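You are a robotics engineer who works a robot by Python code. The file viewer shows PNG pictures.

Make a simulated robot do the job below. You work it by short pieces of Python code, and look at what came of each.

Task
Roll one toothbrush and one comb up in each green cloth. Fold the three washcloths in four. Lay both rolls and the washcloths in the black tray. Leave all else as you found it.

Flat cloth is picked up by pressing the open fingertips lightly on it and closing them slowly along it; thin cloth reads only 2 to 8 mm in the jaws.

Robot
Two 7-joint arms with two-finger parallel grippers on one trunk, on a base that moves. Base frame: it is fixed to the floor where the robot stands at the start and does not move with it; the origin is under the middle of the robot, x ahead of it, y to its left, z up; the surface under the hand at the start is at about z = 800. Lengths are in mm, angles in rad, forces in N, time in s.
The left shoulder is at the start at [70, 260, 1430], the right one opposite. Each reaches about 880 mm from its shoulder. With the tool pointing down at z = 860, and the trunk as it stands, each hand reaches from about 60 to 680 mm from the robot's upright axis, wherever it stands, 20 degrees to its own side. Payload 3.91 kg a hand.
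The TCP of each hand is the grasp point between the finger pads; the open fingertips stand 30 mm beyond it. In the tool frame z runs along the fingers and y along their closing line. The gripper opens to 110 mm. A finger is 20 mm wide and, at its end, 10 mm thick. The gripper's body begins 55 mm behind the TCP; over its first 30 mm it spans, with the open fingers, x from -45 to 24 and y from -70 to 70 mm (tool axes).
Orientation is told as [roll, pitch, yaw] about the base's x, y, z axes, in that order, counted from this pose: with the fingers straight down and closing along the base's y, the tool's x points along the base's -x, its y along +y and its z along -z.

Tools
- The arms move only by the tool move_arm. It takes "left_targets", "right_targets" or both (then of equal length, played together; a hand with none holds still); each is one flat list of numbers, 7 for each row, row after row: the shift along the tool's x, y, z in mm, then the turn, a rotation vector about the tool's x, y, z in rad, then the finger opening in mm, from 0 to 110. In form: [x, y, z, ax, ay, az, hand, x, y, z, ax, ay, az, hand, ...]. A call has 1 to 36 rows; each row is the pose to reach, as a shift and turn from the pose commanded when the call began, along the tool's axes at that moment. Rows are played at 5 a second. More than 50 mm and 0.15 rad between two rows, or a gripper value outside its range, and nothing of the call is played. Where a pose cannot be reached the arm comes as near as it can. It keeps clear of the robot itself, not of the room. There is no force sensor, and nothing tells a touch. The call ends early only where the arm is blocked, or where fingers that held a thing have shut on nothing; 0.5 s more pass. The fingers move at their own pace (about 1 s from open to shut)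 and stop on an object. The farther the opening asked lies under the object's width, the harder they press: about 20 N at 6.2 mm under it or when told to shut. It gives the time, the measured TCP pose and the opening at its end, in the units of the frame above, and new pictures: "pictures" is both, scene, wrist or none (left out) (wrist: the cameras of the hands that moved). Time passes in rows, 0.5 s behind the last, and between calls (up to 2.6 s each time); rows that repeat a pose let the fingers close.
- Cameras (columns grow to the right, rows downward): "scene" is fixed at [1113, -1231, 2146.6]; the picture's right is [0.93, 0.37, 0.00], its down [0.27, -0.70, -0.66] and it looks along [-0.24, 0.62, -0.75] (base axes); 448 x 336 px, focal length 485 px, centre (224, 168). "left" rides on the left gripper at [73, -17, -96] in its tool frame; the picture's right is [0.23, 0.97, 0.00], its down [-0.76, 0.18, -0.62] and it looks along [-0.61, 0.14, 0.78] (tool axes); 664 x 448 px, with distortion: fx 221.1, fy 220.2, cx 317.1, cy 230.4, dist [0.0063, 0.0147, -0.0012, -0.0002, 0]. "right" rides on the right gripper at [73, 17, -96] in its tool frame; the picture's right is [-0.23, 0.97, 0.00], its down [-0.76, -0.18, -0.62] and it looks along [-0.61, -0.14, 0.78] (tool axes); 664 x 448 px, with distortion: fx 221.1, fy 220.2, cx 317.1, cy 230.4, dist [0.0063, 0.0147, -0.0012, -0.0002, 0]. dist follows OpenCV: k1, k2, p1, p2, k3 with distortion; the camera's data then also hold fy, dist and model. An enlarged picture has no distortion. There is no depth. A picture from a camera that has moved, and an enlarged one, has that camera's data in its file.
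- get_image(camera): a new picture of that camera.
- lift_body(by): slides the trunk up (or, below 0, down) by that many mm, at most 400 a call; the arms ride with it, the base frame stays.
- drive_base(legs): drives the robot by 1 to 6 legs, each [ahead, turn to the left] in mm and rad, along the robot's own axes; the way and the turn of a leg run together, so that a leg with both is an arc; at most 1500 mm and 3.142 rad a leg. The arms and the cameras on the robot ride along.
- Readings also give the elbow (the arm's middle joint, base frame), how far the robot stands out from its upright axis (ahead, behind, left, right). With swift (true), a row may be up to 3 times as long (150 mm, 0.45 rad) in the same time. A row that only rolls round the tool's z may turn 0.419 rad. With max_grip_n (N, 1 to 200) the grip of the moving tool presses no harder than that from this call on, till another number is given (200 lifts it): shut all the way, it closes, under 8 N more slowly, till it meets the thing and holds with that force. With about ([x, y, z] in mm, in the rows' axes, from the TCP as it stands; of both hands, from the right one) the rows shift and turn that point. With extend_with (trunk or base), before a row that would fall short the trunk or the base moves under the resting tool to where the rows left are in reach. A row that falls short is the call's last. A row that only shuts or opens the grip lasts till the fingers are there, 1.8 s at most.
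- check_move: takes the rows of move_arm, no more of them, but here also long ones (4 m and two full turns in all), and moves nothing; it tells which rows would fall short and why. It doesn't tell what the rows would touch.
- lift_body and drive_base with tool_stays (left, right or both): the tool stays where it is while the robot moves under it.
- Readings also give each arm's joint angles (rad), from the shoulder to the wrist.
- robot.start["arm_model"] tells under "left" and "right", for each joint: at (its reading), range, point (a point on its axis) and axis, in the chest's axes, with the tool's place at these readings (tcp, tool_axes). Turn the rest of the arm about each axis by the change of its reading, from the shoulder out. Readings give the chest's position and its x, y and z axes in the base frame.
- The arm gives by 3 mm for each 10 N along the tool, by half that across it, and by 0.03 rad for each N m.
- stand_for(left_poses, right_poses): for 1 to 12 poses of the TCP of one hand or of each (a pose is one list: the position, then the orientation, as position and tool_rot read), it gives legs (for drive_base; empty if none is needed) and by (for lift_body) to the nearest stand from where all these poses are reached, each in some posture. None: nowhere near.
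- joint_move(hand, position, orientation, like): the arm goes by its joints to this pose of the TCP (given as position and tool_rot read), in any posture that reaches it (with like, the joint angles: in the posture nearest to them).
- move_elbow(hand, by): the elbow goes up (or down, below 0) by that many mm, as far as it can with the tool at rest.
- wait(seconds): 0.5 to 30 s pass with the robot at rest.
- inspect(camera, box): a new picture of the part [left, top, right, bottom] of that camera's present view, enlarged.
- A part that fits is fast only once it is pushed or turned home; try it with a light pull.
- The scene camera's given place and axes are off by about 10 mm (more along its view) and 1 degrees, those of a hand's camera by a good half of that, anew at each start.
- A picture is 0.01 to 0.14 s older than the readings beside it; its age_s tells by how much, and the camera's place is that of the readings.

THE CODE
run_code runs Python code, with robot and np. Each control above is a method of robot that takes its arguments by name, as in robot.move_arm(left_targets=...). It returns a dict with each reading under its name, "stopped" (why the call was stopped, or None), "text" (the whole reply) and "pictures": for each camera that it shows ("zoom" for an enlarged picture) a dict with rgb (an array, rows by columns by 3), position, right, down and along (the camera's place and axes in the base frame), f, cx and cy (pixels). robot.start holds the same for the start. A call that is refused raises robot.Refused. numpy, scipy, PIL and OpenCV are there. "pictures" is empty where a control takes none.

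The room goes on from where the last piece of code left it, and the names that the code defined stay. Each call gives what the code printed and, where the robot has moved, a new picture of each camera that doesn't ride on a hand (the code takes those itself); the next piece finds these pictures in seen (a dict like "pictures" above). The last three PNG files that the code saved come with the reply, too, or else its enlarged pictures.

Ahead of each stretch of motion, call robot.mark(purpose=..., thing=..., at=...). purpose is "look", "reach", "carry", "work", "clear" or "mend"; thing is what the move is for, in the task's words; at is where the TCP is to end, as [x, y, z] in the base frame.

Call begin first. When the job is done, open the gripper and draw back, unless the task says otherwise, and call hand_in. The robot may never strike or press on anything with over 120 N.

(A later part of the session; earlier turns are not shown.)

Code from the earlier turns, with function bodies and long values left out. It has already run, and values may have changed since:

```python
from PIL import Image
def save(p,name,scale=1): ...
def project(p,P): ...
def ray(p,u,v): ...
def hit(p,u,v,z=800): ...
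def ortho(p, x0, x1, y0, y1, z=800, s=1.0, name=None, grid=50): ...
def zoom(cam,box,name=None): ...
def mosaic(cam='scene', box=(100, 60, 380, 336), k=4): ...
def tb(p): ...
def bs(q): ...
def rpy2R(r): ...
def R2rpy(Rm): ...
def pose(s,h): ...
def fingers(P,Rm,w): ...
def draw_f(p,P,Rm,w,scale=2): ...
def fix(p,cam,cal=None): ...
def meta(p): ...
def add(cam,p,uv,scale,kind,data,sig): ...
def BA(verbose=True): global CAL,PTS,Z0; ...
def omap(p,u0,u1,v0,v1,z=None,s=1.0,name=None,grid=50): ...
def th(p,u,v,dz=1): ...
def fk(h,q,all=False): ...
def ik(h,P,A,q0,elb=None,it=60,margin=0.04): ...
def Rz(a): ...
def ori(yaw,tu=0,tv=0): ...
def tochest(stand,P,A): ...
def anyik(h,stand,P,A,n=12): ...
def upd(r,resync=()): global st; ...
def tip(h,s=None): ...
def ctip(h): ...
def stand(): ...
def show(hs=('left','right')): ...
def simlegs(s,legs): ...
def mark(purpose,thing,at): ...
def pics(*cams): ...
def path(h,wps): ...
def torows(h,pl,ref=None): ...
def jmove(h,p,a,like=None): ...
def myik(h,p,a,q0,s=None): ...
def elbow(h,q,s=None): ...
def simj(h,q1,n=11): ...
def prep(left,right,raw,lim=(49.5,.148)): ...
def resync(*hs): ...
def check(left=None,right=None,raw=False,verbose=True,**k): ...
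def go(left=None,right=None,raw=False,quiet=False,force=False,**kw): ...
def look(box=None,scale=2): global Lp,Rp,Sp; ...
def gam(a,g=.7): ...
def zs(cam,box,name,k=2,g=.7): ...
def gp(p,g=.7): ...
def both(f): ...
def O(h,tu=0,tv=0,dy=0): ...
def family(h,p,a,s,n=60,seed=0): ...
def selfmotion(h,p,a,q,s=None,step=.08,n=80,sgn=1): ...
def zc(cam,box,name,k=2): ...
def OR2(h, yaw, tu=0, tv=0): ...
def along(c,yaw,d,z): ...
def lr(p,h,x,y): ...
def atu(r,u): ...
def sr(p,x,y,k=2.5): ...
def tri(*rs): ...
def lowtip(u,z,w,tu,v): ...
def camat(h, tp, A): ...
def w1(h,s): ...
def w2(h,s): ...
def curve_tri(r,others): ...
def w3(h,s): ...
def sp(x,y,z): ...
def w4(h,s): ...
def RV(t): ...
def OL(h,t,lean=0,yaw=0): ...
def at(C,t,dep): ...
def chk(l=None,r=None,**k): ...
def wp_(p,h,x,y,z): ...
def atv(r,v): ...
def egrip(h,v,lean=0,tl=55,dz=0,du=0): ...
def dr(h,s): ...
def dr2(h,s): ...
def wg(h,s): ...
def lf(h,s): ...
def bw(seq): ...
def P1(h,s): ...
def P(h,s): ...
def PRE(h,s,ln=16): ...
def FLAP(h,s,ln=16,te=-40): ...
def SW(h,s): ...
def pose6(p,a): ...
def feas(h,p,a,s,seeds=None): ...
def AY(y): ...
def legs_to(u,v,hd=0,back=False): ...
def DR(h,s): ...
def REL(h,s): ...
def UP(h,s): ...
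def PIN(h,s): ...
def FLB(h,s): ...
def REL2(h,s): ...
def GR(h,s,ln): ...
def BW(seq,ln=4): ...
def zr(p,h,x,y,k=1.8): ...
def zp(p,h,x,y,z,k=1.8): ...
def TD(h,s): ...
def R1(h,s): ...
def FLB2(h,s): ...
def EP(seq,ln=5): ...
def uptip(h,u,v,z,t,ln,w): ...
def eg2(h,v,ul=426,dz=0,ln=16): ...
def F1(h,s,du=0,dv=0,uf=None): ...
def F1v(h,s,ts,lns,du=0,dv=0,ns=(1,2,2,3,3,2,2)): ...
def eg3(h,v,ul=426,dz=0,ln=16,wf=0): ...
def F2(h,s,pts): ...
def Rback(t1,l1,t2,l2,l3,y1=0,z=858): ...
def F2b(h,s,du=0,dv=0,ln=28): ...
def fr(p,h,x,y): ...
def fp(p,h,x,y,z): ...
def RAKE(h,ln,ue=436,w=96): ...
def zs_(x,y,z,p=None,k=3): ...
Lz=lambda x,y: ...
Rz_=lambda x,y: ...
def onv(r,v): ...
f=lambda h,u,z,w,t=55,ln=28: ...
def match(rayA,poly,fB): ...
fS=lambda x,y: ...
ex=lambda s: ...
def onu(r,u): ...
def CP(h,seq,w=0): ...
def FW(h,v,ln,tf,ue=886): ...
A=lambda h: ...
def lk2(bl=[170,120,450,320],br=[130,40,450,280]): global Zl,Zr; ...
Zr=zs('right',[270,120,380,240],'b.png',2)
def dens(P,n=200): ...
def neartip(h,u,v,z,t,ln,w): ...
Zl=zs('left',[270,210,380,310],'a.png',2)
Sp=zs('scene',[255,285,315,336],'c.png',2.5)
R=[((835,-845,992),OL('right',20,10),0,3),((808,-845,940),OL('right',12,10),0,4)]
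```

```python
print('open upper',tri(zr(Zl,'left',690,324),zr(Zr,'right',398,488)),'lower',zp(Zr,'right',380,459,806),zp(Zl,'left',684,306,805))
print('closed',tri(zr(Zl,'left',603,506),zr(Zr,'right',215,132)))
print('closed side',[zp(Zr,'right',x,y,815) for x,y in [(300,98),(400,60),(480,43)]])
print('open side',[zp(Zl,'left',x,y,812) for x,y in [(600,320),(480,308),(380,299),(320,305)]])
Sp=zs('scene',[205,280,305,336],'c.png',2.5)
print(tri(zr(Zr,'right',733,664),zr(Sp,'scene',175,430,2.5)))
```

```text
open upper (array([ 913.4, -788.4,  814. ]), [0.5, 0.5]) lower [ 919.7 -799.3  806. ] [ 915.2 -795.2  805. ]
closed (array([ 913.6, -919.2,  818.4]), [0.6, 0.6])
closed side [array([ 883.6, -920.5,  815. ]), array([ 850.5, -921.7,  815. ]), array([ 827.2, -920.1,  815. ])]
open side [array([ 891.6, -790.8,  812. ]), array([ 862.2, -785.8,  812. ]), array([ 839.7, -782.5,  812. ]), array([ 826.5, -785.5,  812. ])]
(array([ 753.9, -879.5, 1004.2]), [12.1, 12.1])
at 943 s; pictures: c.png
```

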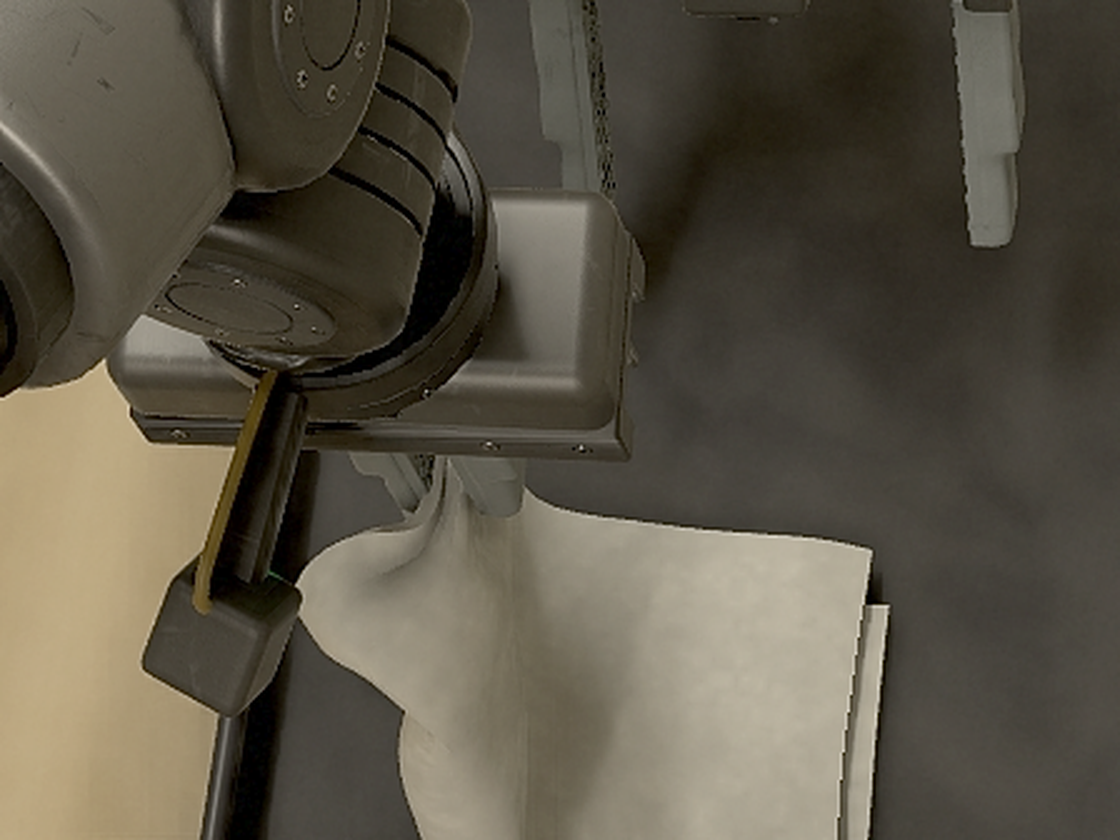

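```python
P0=tip('right'); A0=ctip('right')[1]
def inplane(x,y,yt):
    o,d=zr(Zr,'right',x,y); o=A0.T@(o-P0); d=A0.T@d; return (o+d*(yt-o[1])/d[1]).round(1)
print(A0.round(2))
for x,y in [(556,700),(548,620),(548,560),(548,505),(575,465)]: print((x,y),[inplane(x,y,yt) for yt in (-3,0,3)])
Zr=zs('right',[270,120,400,270],'b.png',1.8)
for t,ln in ((-5,14),(-2,14),(0,14),(3,12)):
    R2=[((812,-850,905),OL('right',5,12),0,3),((845,-855,872),OL('right',0,ln),0,4),((877,-856,835),OL('right',t,ln),0,4)]
    print(t,ln,chk(None,R2))
```

```text
[[ 0.04 -0.98  0.2 ]
 [-0.98  0.    0.17]
 [-0.17 -0.21 -0.96]]
(556, 700) [array([-21.2,  -3. , -24.4]), array([ -8.8,   0. , -39. ]), array([  3.7,   3. , -53.5])]
(548, 620) [array([-13.8,  -3. ,  -5. ]), array([ -2.5,   0. , -22.3]), array([  8.9,   3. , -39.6])]
(548, 560) [array([-13.2,  -3. ,  21.6]), array([-1.9,  0. ,  0.5]), array([  9.4,   3. , -20.6])]
(548, 505) [array([-12.3,  -3. ,  53.6]), array([-1.2,  0. , 27.9]), array([10. ,  3. ,  2.3])]
(575, 465) [array([-70.3,  -3. , 232.4]), array([-50.9,   0. , 181.4]), array([-31.5,   3. , 130.4])]
-5 14 (True, '11 rows: every row is in reach')
-2 14 (True, '11 rows: every row is in reach')
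0 14 (True, '11 rows: every row is in reach')
3 12 (True, '11 rows: every row is in reach')
at 943 s; pictures: scene, b.png
```

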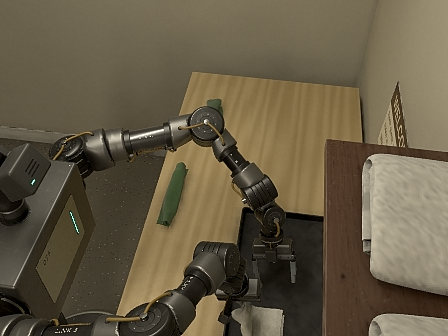

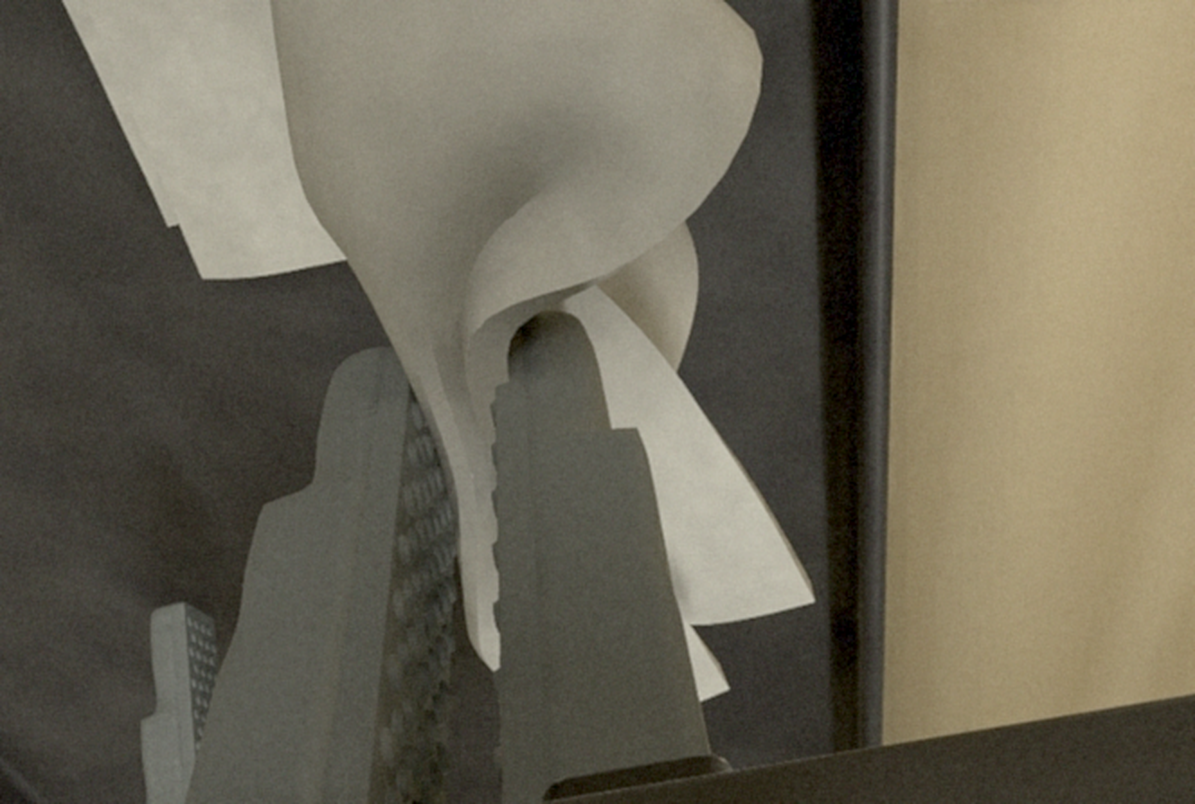

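```python
mark('work','white washcloth',(873,-862,862))
R2=[((808,-850,908),OL('right',5,12),0,3),((842,-855,874),OL('right',-2,12),0,4),((874,-856,836),OL('right',-5,12),0,4)]
if not chk(None,R2)[0]: R2=[((808,-850,908),OL('right',5,12),0,3),((842,-855,874),OL('right',-2,14),0,4),((874,-856,836),OL('right',-5,14),0,4)]
go(None,R2)
lk2([150,150,430,330],[130,0,530,280])
Sp=zs('scene',[205,280,305,336],'c.png',2.5)
```

```text
right tip [ 872.1 -857.4  836. ] err [-1.9 -1.4 -0. ] rot err [-0.4 -0.5 -0. ] w 7.8 q [ 1.61 -0.3  -2.42  0.47 -0.93  0.94  1.08] elb [ 638. -994. 1156.]
t 946.0 stand [ 214.1 -861.    -0.6 1165.2]
wall s 14.0
at 946 s; pictures: scene, a.png, b.png, c.png
```

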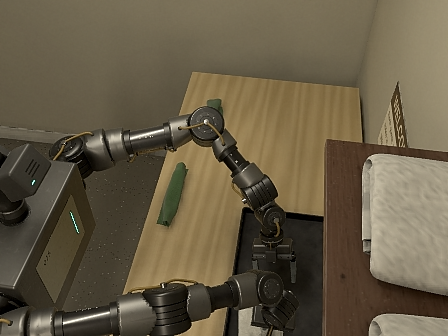

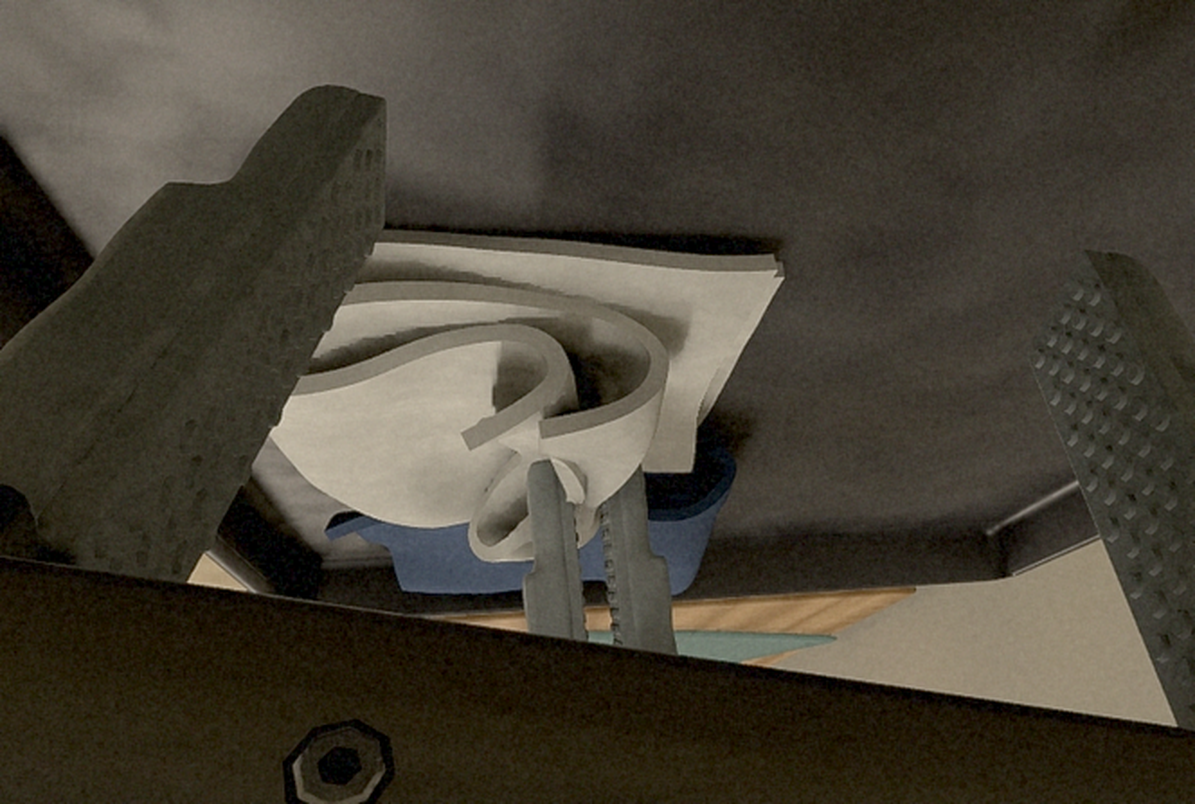

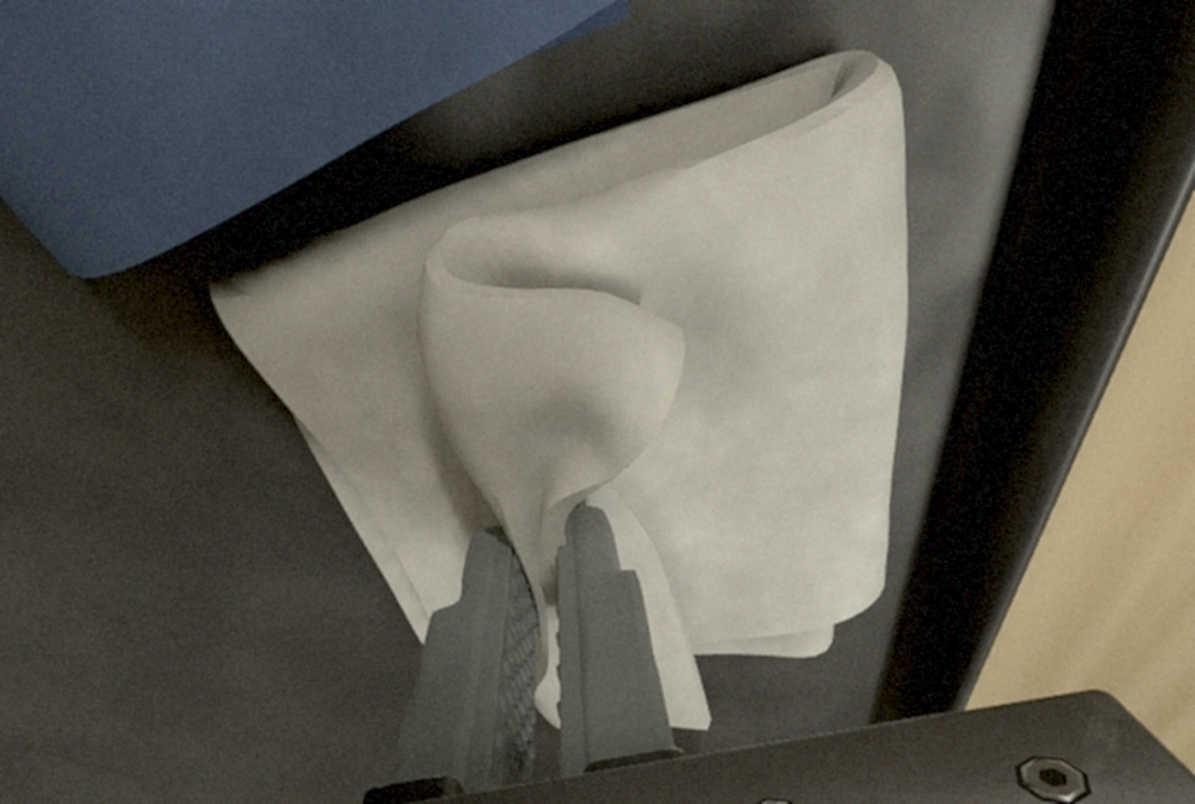

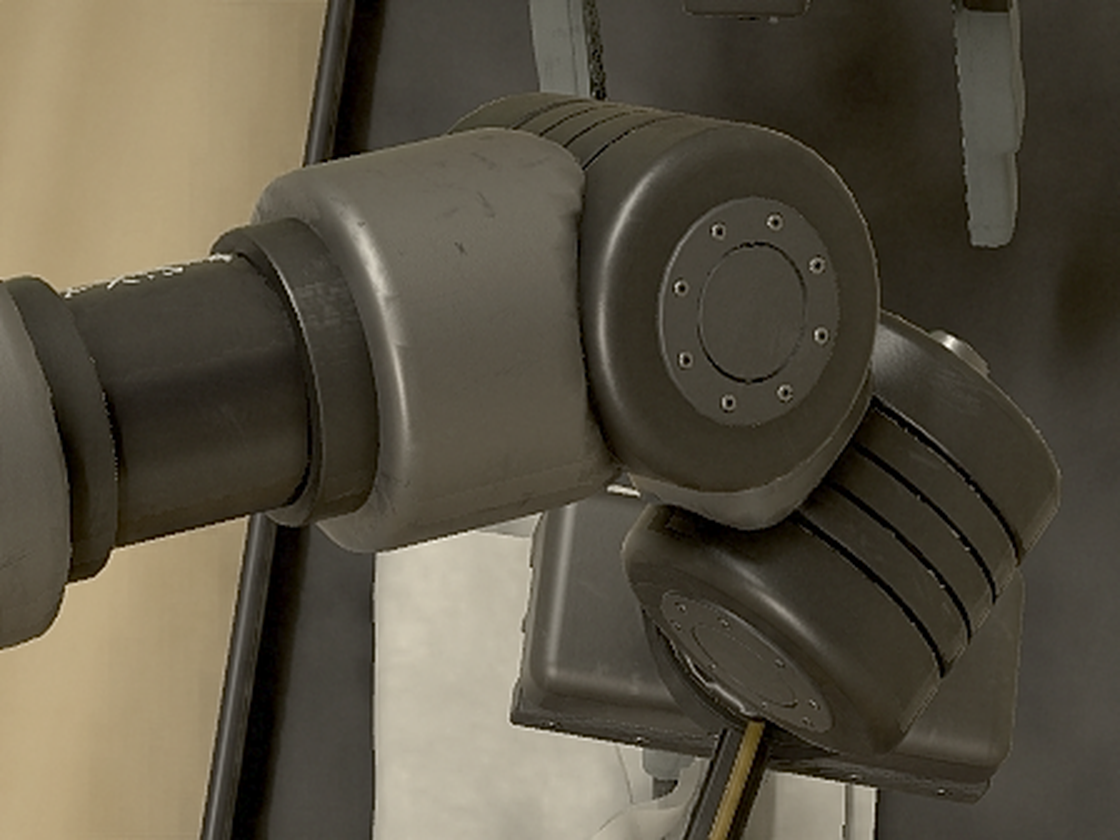

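```python
def poly(P): P=np.array(P); return np.linalg.norm(np.diff(P,axis=0),axis=1).sum()
print('L2corner',tri(zr(Zl,'left',466,442),zr(Zr,'right',710,728)))
print('closed corner',tri(zr(Zl,'left',472,550),zr(Zr,'right',683,335)))
for v in (-790,-800):
    P=[onv(zr(Zl,'left',x,y),v) for x,y in [(450,290),(530,297),(600,312),(645,338),(660,368),(645,398),(600,417),(541,428)]]
    print(v,P[0],P[4],P[-1],'end at',P[0][0]+poly(P))
for v in (-800,-810):
    P=[onv(zr(Zl,'left',x,y),v) for x,y in [(450,337),(510,332),(548,345),(560,375),(535,405),(466,442)]]
    print(v,P[0],P[3],P[-1],'end at',P[0][0]+poly(P))
for v in (-905,-915):
    P=[onv(zr(Zr,'right',x,y),v) for x,y in [(600,205),(530,212),(470,222),(435,255),(460,288),(560,290),(630,305),(683,332)]]
    print(v,P[0],P[3],P[-1],'end at',P[0][0]+poly(P))
print('spine',zp(Zr,'right',900,90,820),zp(Zr,'right',885,590,820),'bottom',zp(Zr,'right',212,290,815),zp(Zl,'left',783,276,813))
```

```text
L2corner (array([ 842.8, -796.7,  849.9]), [0.3, 0.3])
closed corner (array([ 840.7, -901.5,  847.4]), [0.4, 0.4])
-790 [ 839.7 -790.   817.5] [ 884.1 -790.   836.4] [ 858.3 -790.   849.7] end at 922.4701066989494
-800 [ 839.2 -800.   812.1] [ 885.9 -800.   832. ] [ 858.7 -800.   845.9] end at 926.3403410661984
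-800 [ 839.3 -800.   823.9] [ 863.2 -800.   833.4] [ 842.9 -800.   848.7] end at 895.0477941820902
-810 [ 838.8 -810.   819.1] [ 863.8 -810.   829.1] [ 842.6 -810.   845.1] end at 897.1765915717132
-905 [ 842.1 -905.   787.7] [ 878.6 -905.   786.5] [ 841.8 -905.   854. ] end at 972.1466201345763
-915 [ 846.8 -915.   824.5] [ 874.9 -915.   823.6] [ 846.6 -915.   875.4] end at 946.7996945739005
spine [ 796.9 -916.5  820. ] [ 781.9 -799.4  820. ] bottom [ 915.2 -917.8  815. ] [ 915.1 -790.3  813. ]
at 946 s; pictures: none, as the robot has not moved
```

```python
mark('clear','white washcloth',(895,-862,860))
R=[((873,-856,829),OL('right',-3,13),0,2),neartip('right',868,-856,826,2,12,24)+(3,),neartip('right',868,-856,826,5,12,56)+(3,)]
go(None,R)
lk2([150,150,430,330],[130,0,530,280])
```

```text
right tip [ 893.5 -857.8  830.9] err [-2.4 -1.8  0.4] rot err [-0.4  0.  -0.1] w 55.9 q [ 1.62 -0.2  -2.17  0.64 -0.97  0.55  1.02] elb [  647. -1025.  1166.]
t 948.2 stand [ 213.9 -861.3   -0.6 1165.1]
wall s 12.9
at 948 s; pictures: scene, a.png, b.png
```

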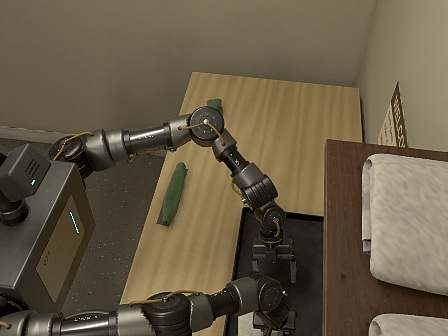

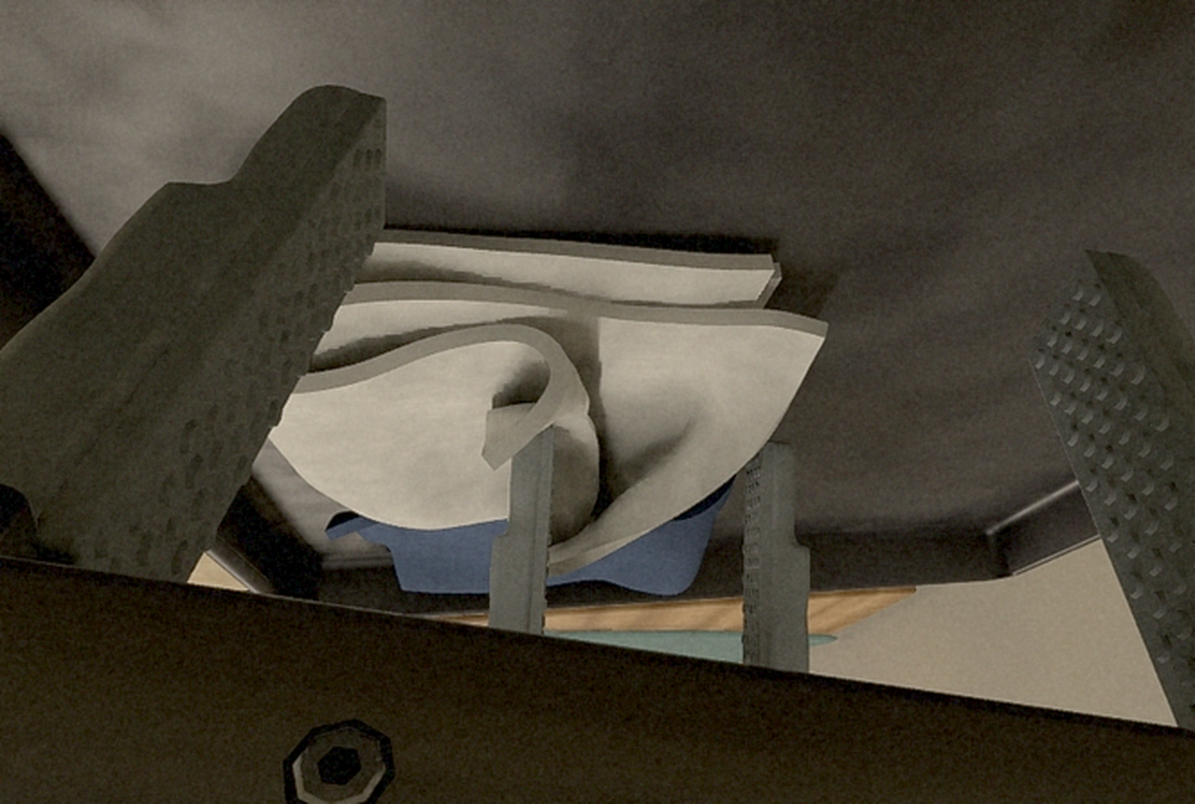

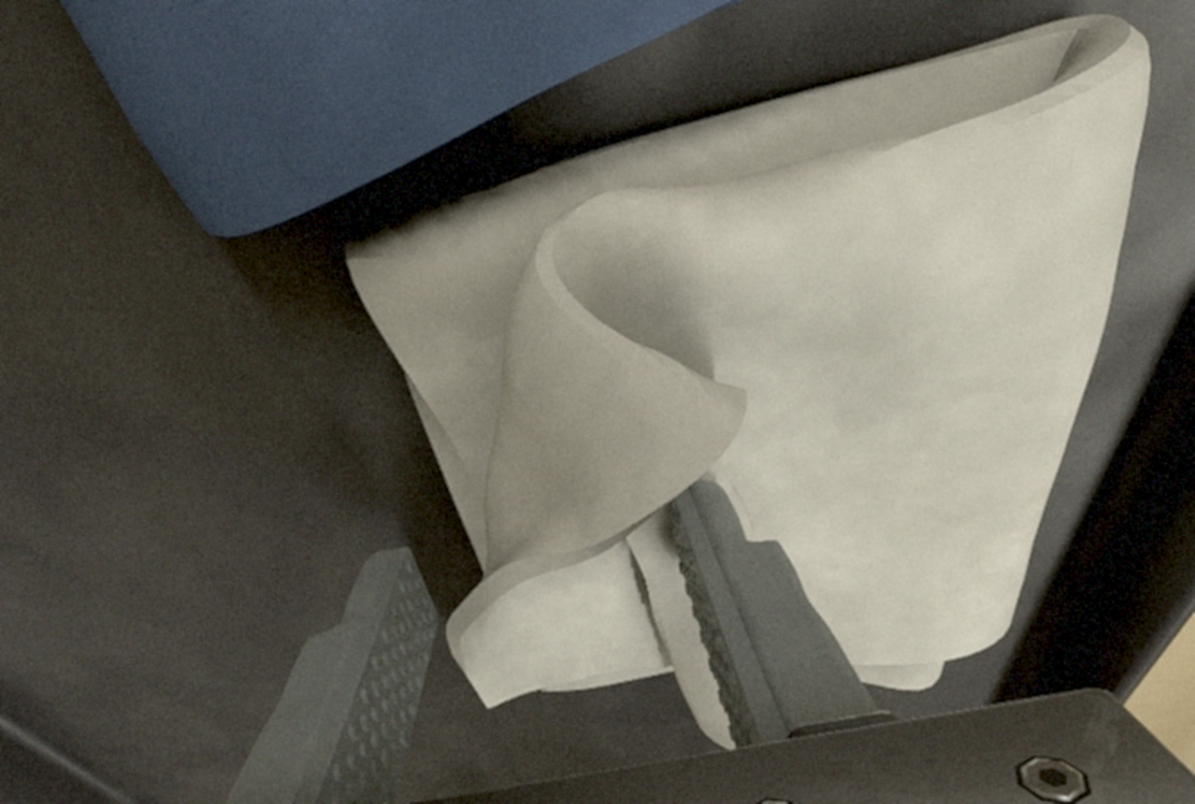

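```python
R=[neartip('right',870,-856,833,6,12,56)+(2,),neartip('right',895,-858,829,10,12,56)+(3,),neartip('right',915,-858,829,16,12,56)+(3,),neartip('right',915,-858,860,22,12,56)+(2,)]
print(chk(None,R))
go(None,R)
lk2([150,150,430,330],[160,0,560,280])
```

```text
(True, '10 rows: every row is in reach')
right tip [ 938.6 -860.2  872.3] err [-2.4 -2.2 -0.1] rot err [-0.2 -0.3 -0.2] w 55.9 q [ 1.69 -0.06 -2.04  0.93 -0.87  0.13  1.08] elb [  656. -1074.  1195.]
t 950.7 stand [ 214.  -861.3   -0.6 1165.1]
wall s 12.4
at 951 s; pictures: scene, a.png, b.png
```

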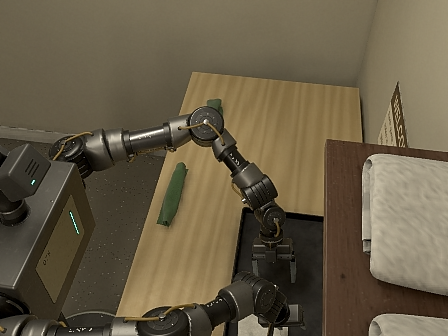

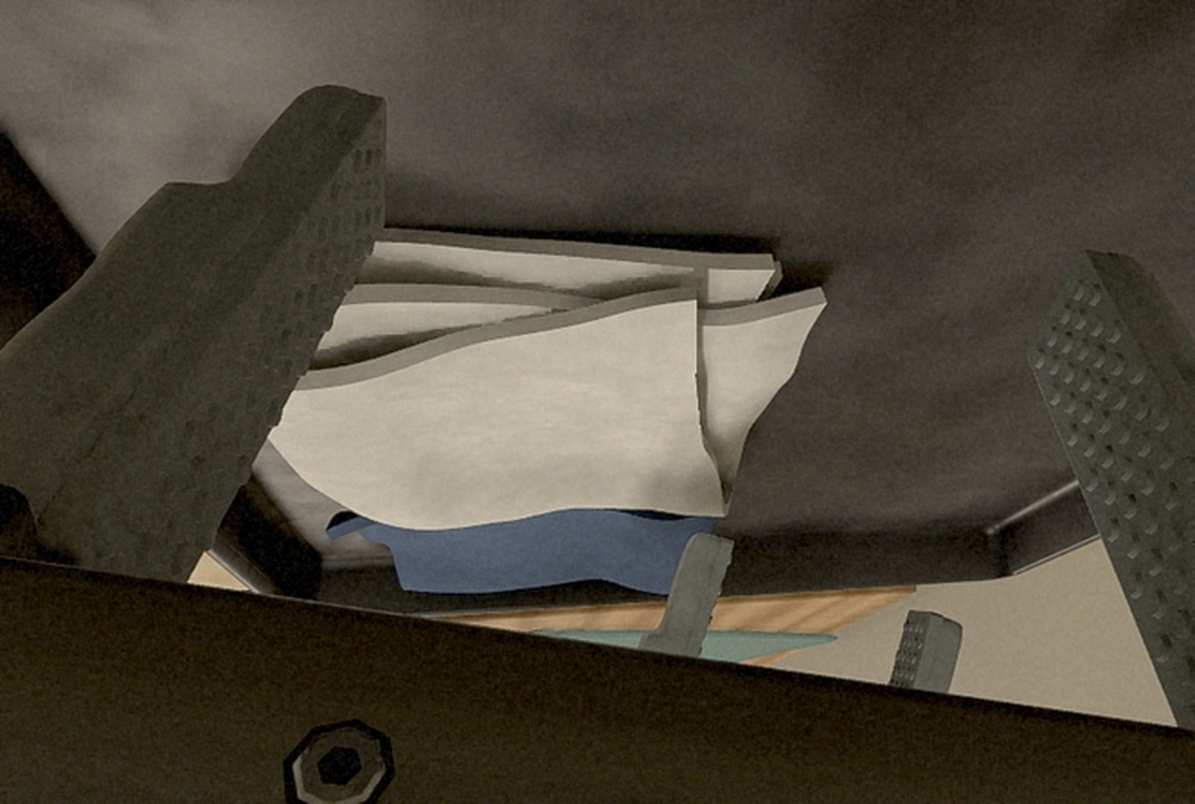

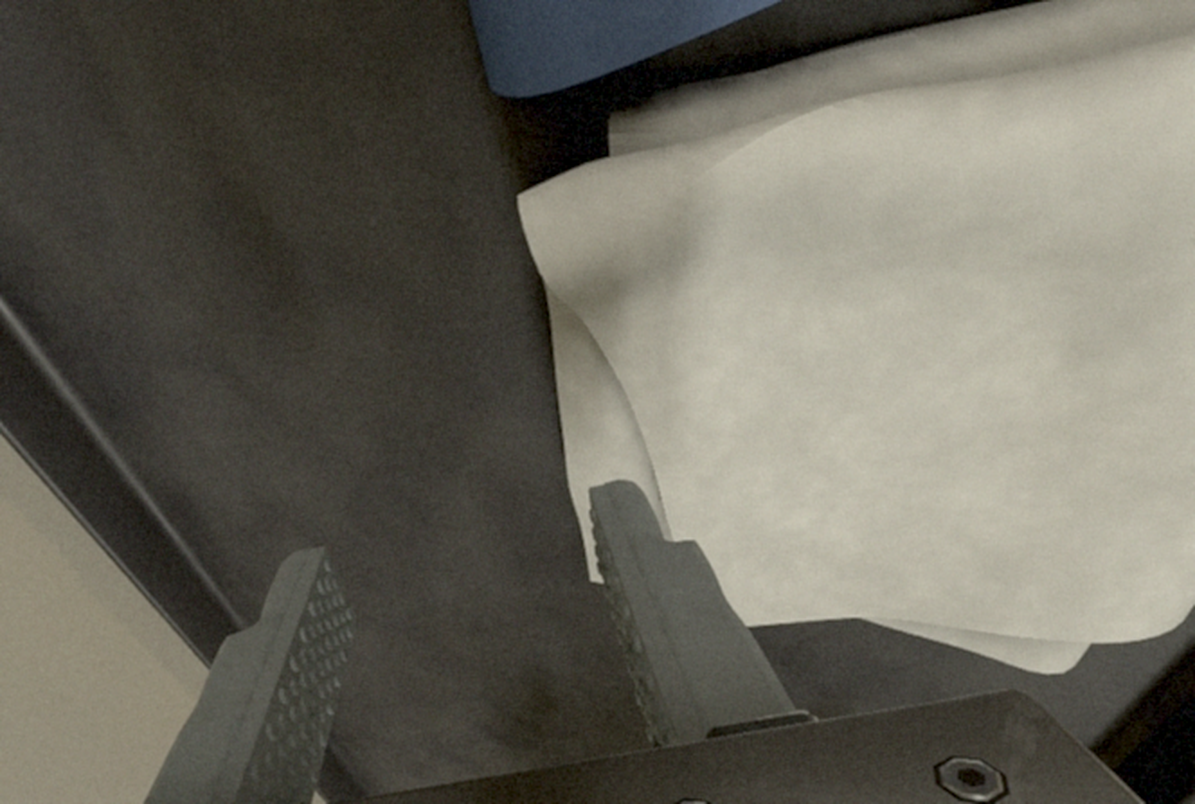

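```python
print('L1',tri(zr(Zl,'left',826,304),zr(Zr,'right',590,581)),'top',[zp(Zl,'left',697,300,z) for z in (819,822)],'closed top',tri(zr(Zl,'left',723,515),zr(Zr,'right',519,195)),'closed bottom',zp(Zr,'right',610,130,813))
Lp,Rp=pics('left','right')
Image.fromarray(gam(Rp['rgb'],.7)).resize((1328,896),Image.LANCZOS).save('b.png')
Zl=zs('left',[215,240,345,300],'a.png',2,.5)
```

```text
L1 (array([ 928.4, -798.4,  816.3]), [0.7, 0.7]) top [array([ 894.1, -791.2,  819. ]), array([ 892.8, -785.6,  822. ])] closed top (array([ 925.2, -915.3,  836.4]), [0.9, 0.9]) closed bottom [ 914.4 -916.6  813. ]
at 951 s; pictures: b.png, a.png
```

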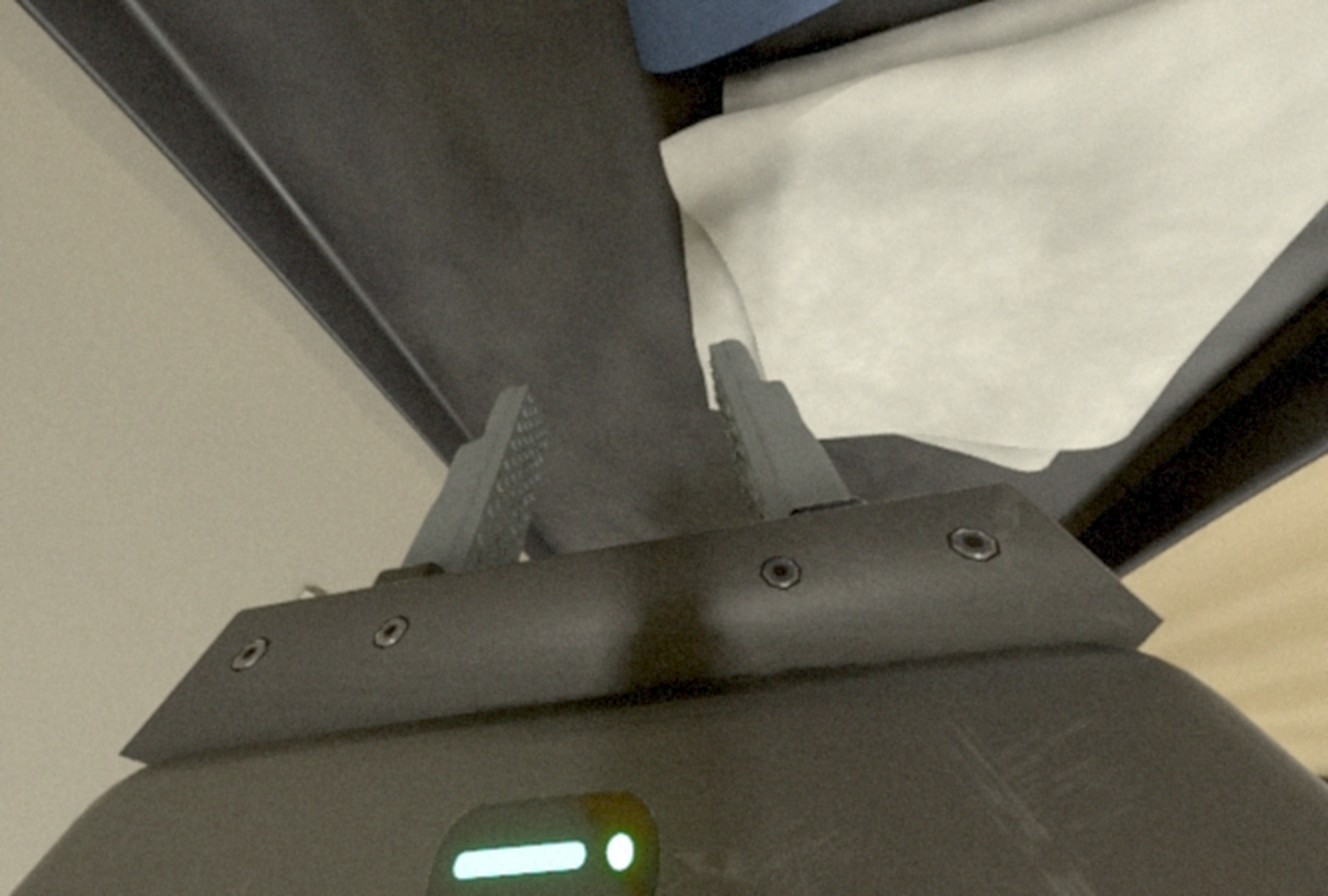

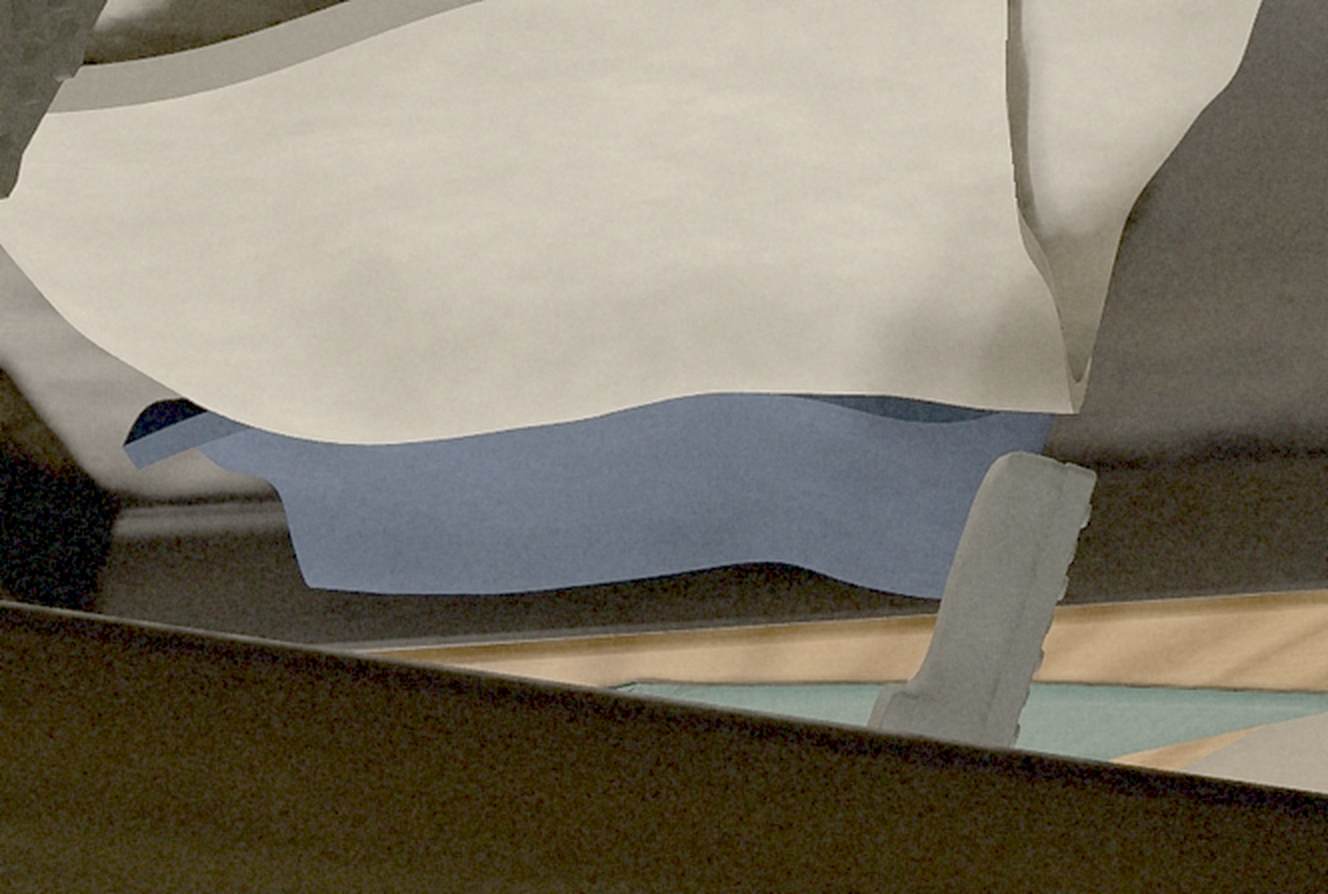

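```python
mark('mend','white washcloth',(883,-802,865))
L=[((885,-760,868),OL('left',6,20),70,3),((884,-806,852),OL('left',1,13),46,3),((884,-808,838),OL('left',0,12),44,2)]
R=[((900,-920,885),OL('right',16,10),58,3),((835,-990,870),OL('right',10,6),62,3),((822,-1000,850),OL('right',8,4),62,2)]
print(chk(L,R))
go(L,R)
Zl=zs('left',[130,60,450,280],'a.png',1.8); Zr=zs('right',[160,20,520,280],'b.png',1.8,.55)
Sp=zs('scene',[215,285,305,336],'c.png',2.5)
```

```text
(True, '8 rows: every row is in reach')
left tip [ 882.3 -809.5  838.1] err [-1.7 -1.5  0.1] rot err [-0.1  0.3 -0.3] w 43.9 q [ 1.72 -0.03 -2.29  0.9  -0.83  0.65  1.16] elb [ 662. -640. 1200.]
right tip [  820.  -1001.9   849.6] err [-2.  -1.9 -0.4] rot err [-0.2 -0.1 -0.2] w 61.9 q [ 1.75  0.28 -2.02  1.49 -1.08  0.1   1.22] elb [  647. -1203.  1221.]
t 953.3 stand [ 214.1 -861.3   -0.6 1165.9]
wall s 4.0
at 953 s; pictures: scene, a.png, b.png, c.png
```

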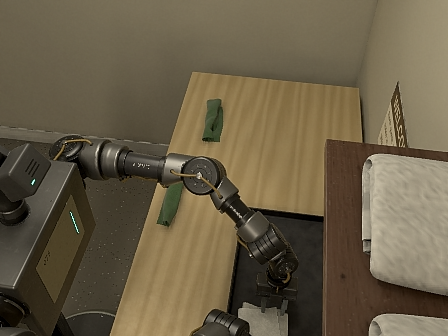

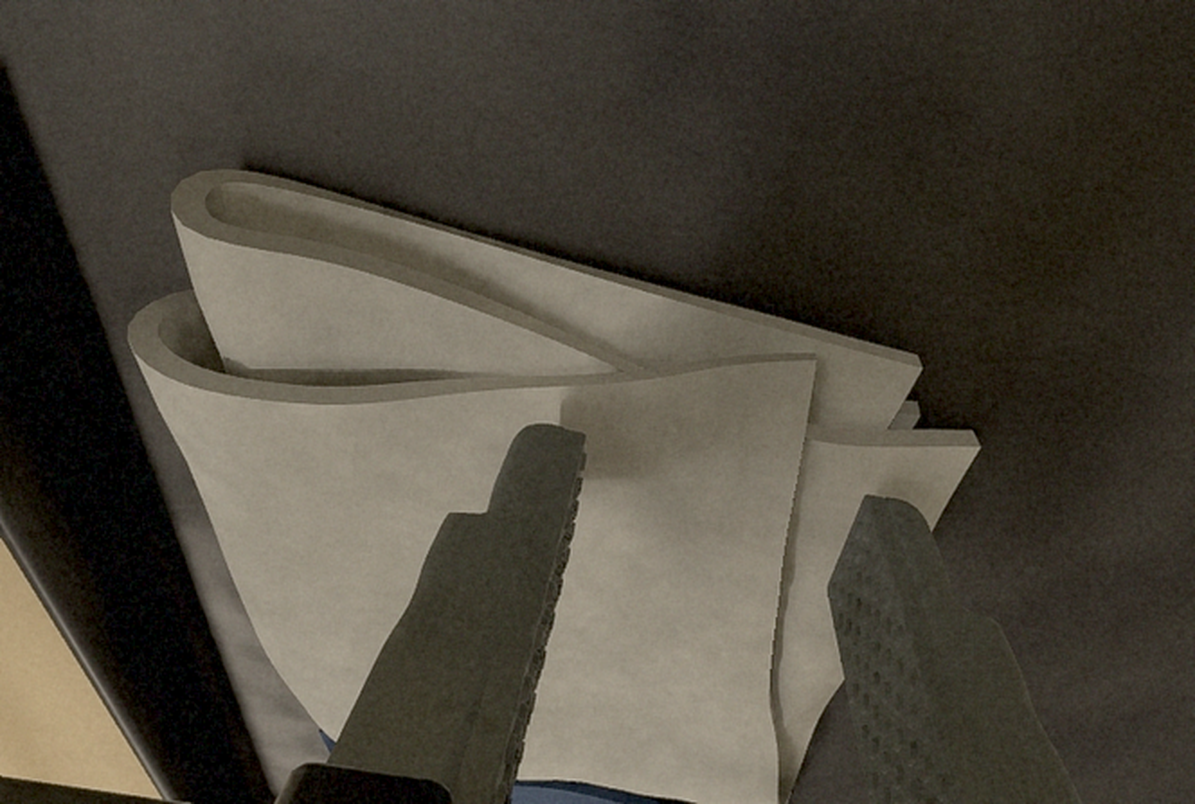

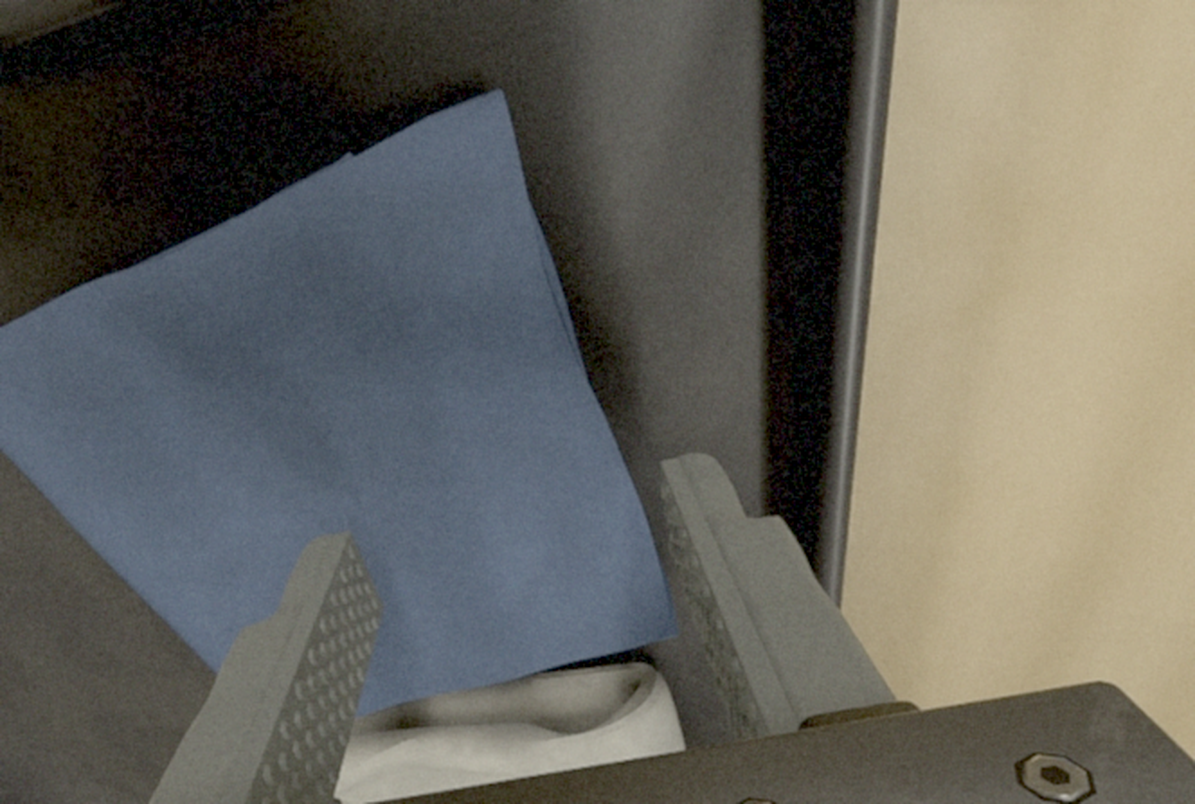

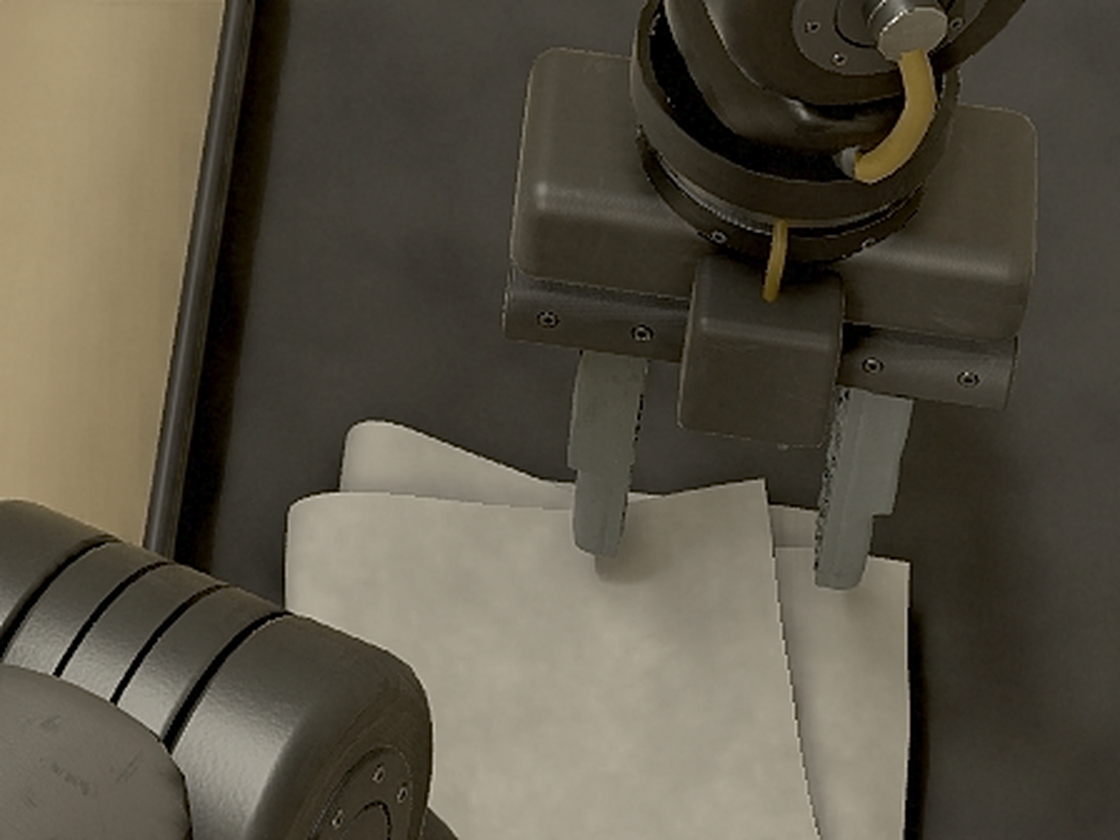

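```python
print('L2c',tri(zr(Zl,'left',815,360),zr(Sp,'scene',765,481,2.5)),'L1c',tri(zr(Zl,'left',980,446),zr(Sp,'scene',910,563,2.5)))
SD=dens([(765,481),(775,600),(795,730),(815,835)])
for x,y in [(806,450),(795,520),(783,600),(774,680)]:
    r1=zr(Zl,'left',x,y); print(min((tri(r1,zr(Sp,'scene',a,b,2.5)) for a,b in SD),key=lambda t:t[1][0]))
print('inner loop',tri(zr(Zl,'left',175,215),zr(Sp,'scene',345,440,2.5)),'outer',tri(zr(Zl,'left',129,345),zr(Sp,'scene',287,515,2.5)))
for x,y,z in [(502,90,815),(535,220,815),(585,380,815),(650,520,820),(676,636,825),(350,153,808),(560,280,810)]: print('blue',zp(Zr,'right',x,y,z))
Zl2=zs('left',[300,140,410,230],'a.png',2)
```

```text
L2c (array([ 893.4, -786.2,  821. ]), [1.3, 1.3]) L1c (array([ 929.2, -798.9,  814.8]), [1.2, 1.2])
(array([ 898.4, -808.2,  814.7]), [0.4, 0.4])
(array([ 898.4, -815.9,  825.6]), [0.2, 0.2])
(array([ 897.5, -821.4,  840.8]), [0.0, 0.0])
(array([ 892.1, -809.3,  867.9]), [0.0, 0.0])
inner loop (array([ 794.8, -788.6,  818.9]), [0.8, 0.8]) outer (array([ 783.5, -811.2,  822.6]), [0.9, 0.9])
blue [  808.7 -1070.2   815. ]
blue [  807.5 -1050.    815. ]
blue [  803.5 -1017.9   815. ]
blue [ 793.4 -982.9  820. ]
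blue [ 790.5 -948.5  825. ]
blue [  841.2 -1067.2   808. ]
blue [  805.5 -1037.4   810. ]
at 953 s; pictures: a.png
```

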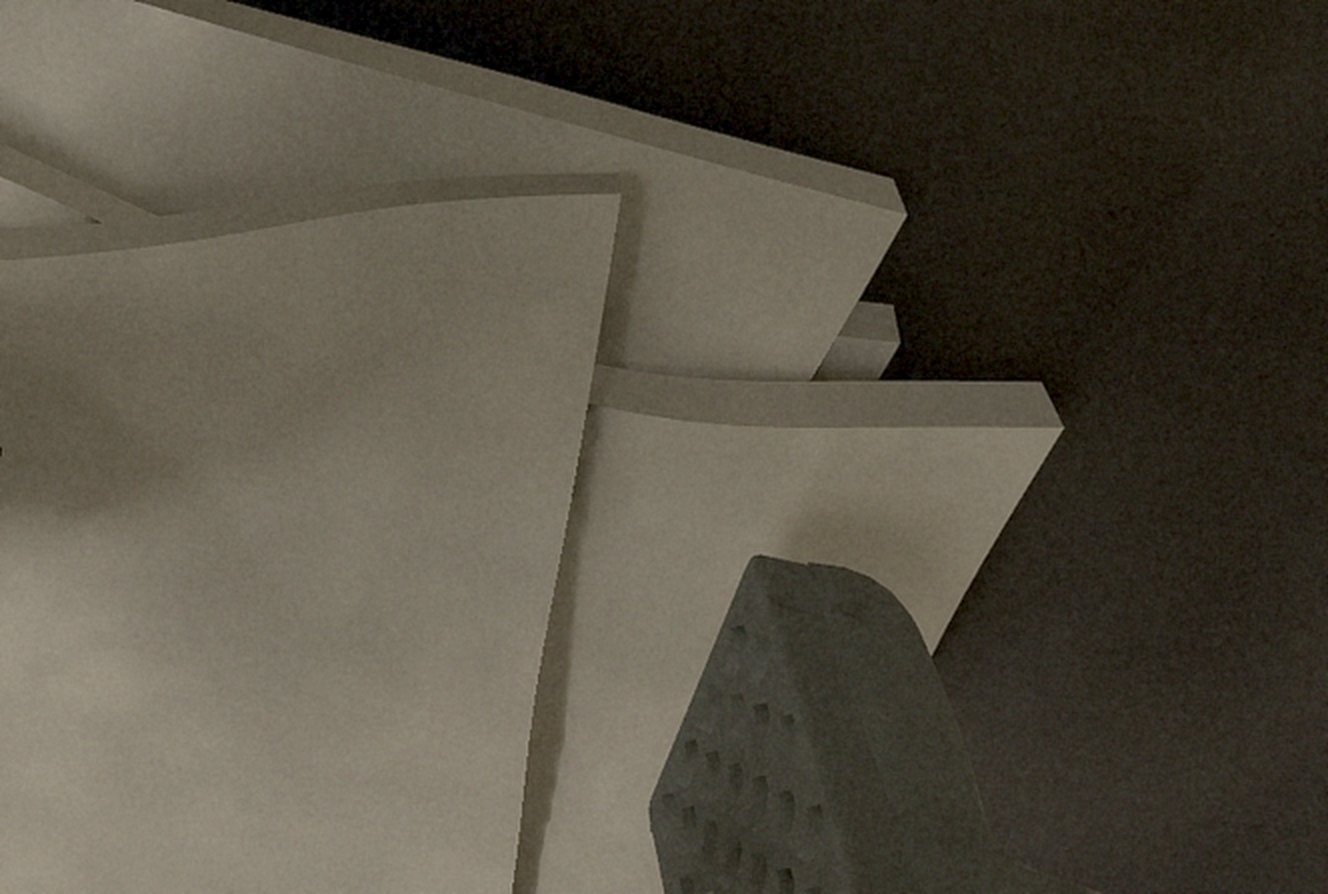

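```python
mark('mend','white washcloth',(864,-788,846))
ln=20
L=[neartip('left',862,-798,824,0,ln,44)+(2,),neartip('left',862,-798,814.6,0,ln,44)+(2,),neartip('left',862,-798,814.8,0,ln,22)+(5,),neartip('left',862,-798,815.5,0,ln,0)+(6,),neartip('left',862,-798,815.5,0,ln,0)+(2,)]
go(L,None,max_grip_n=10)
Zl=zs('left',[170,80,450,270],'a.png',1.8)
Sp=zs('scene',[215,285,305,336],'c.png',2.5)
```

```text
left tip [ 860.4 -799.   819.8] err [-1.6 -1.   0.9] rot err [0.1 0.2 0. ] w 3.1 q [ 1.67  0.16 -2.16  1.11 -0.75  0.5   1.16] elb [ 664. -573. 1188.]
t 957.9 stand [ 214.  -861.3   -0.6 1166. ]
wall s 16.3
at 958 s; pictures: scene, a.png, c.png
```

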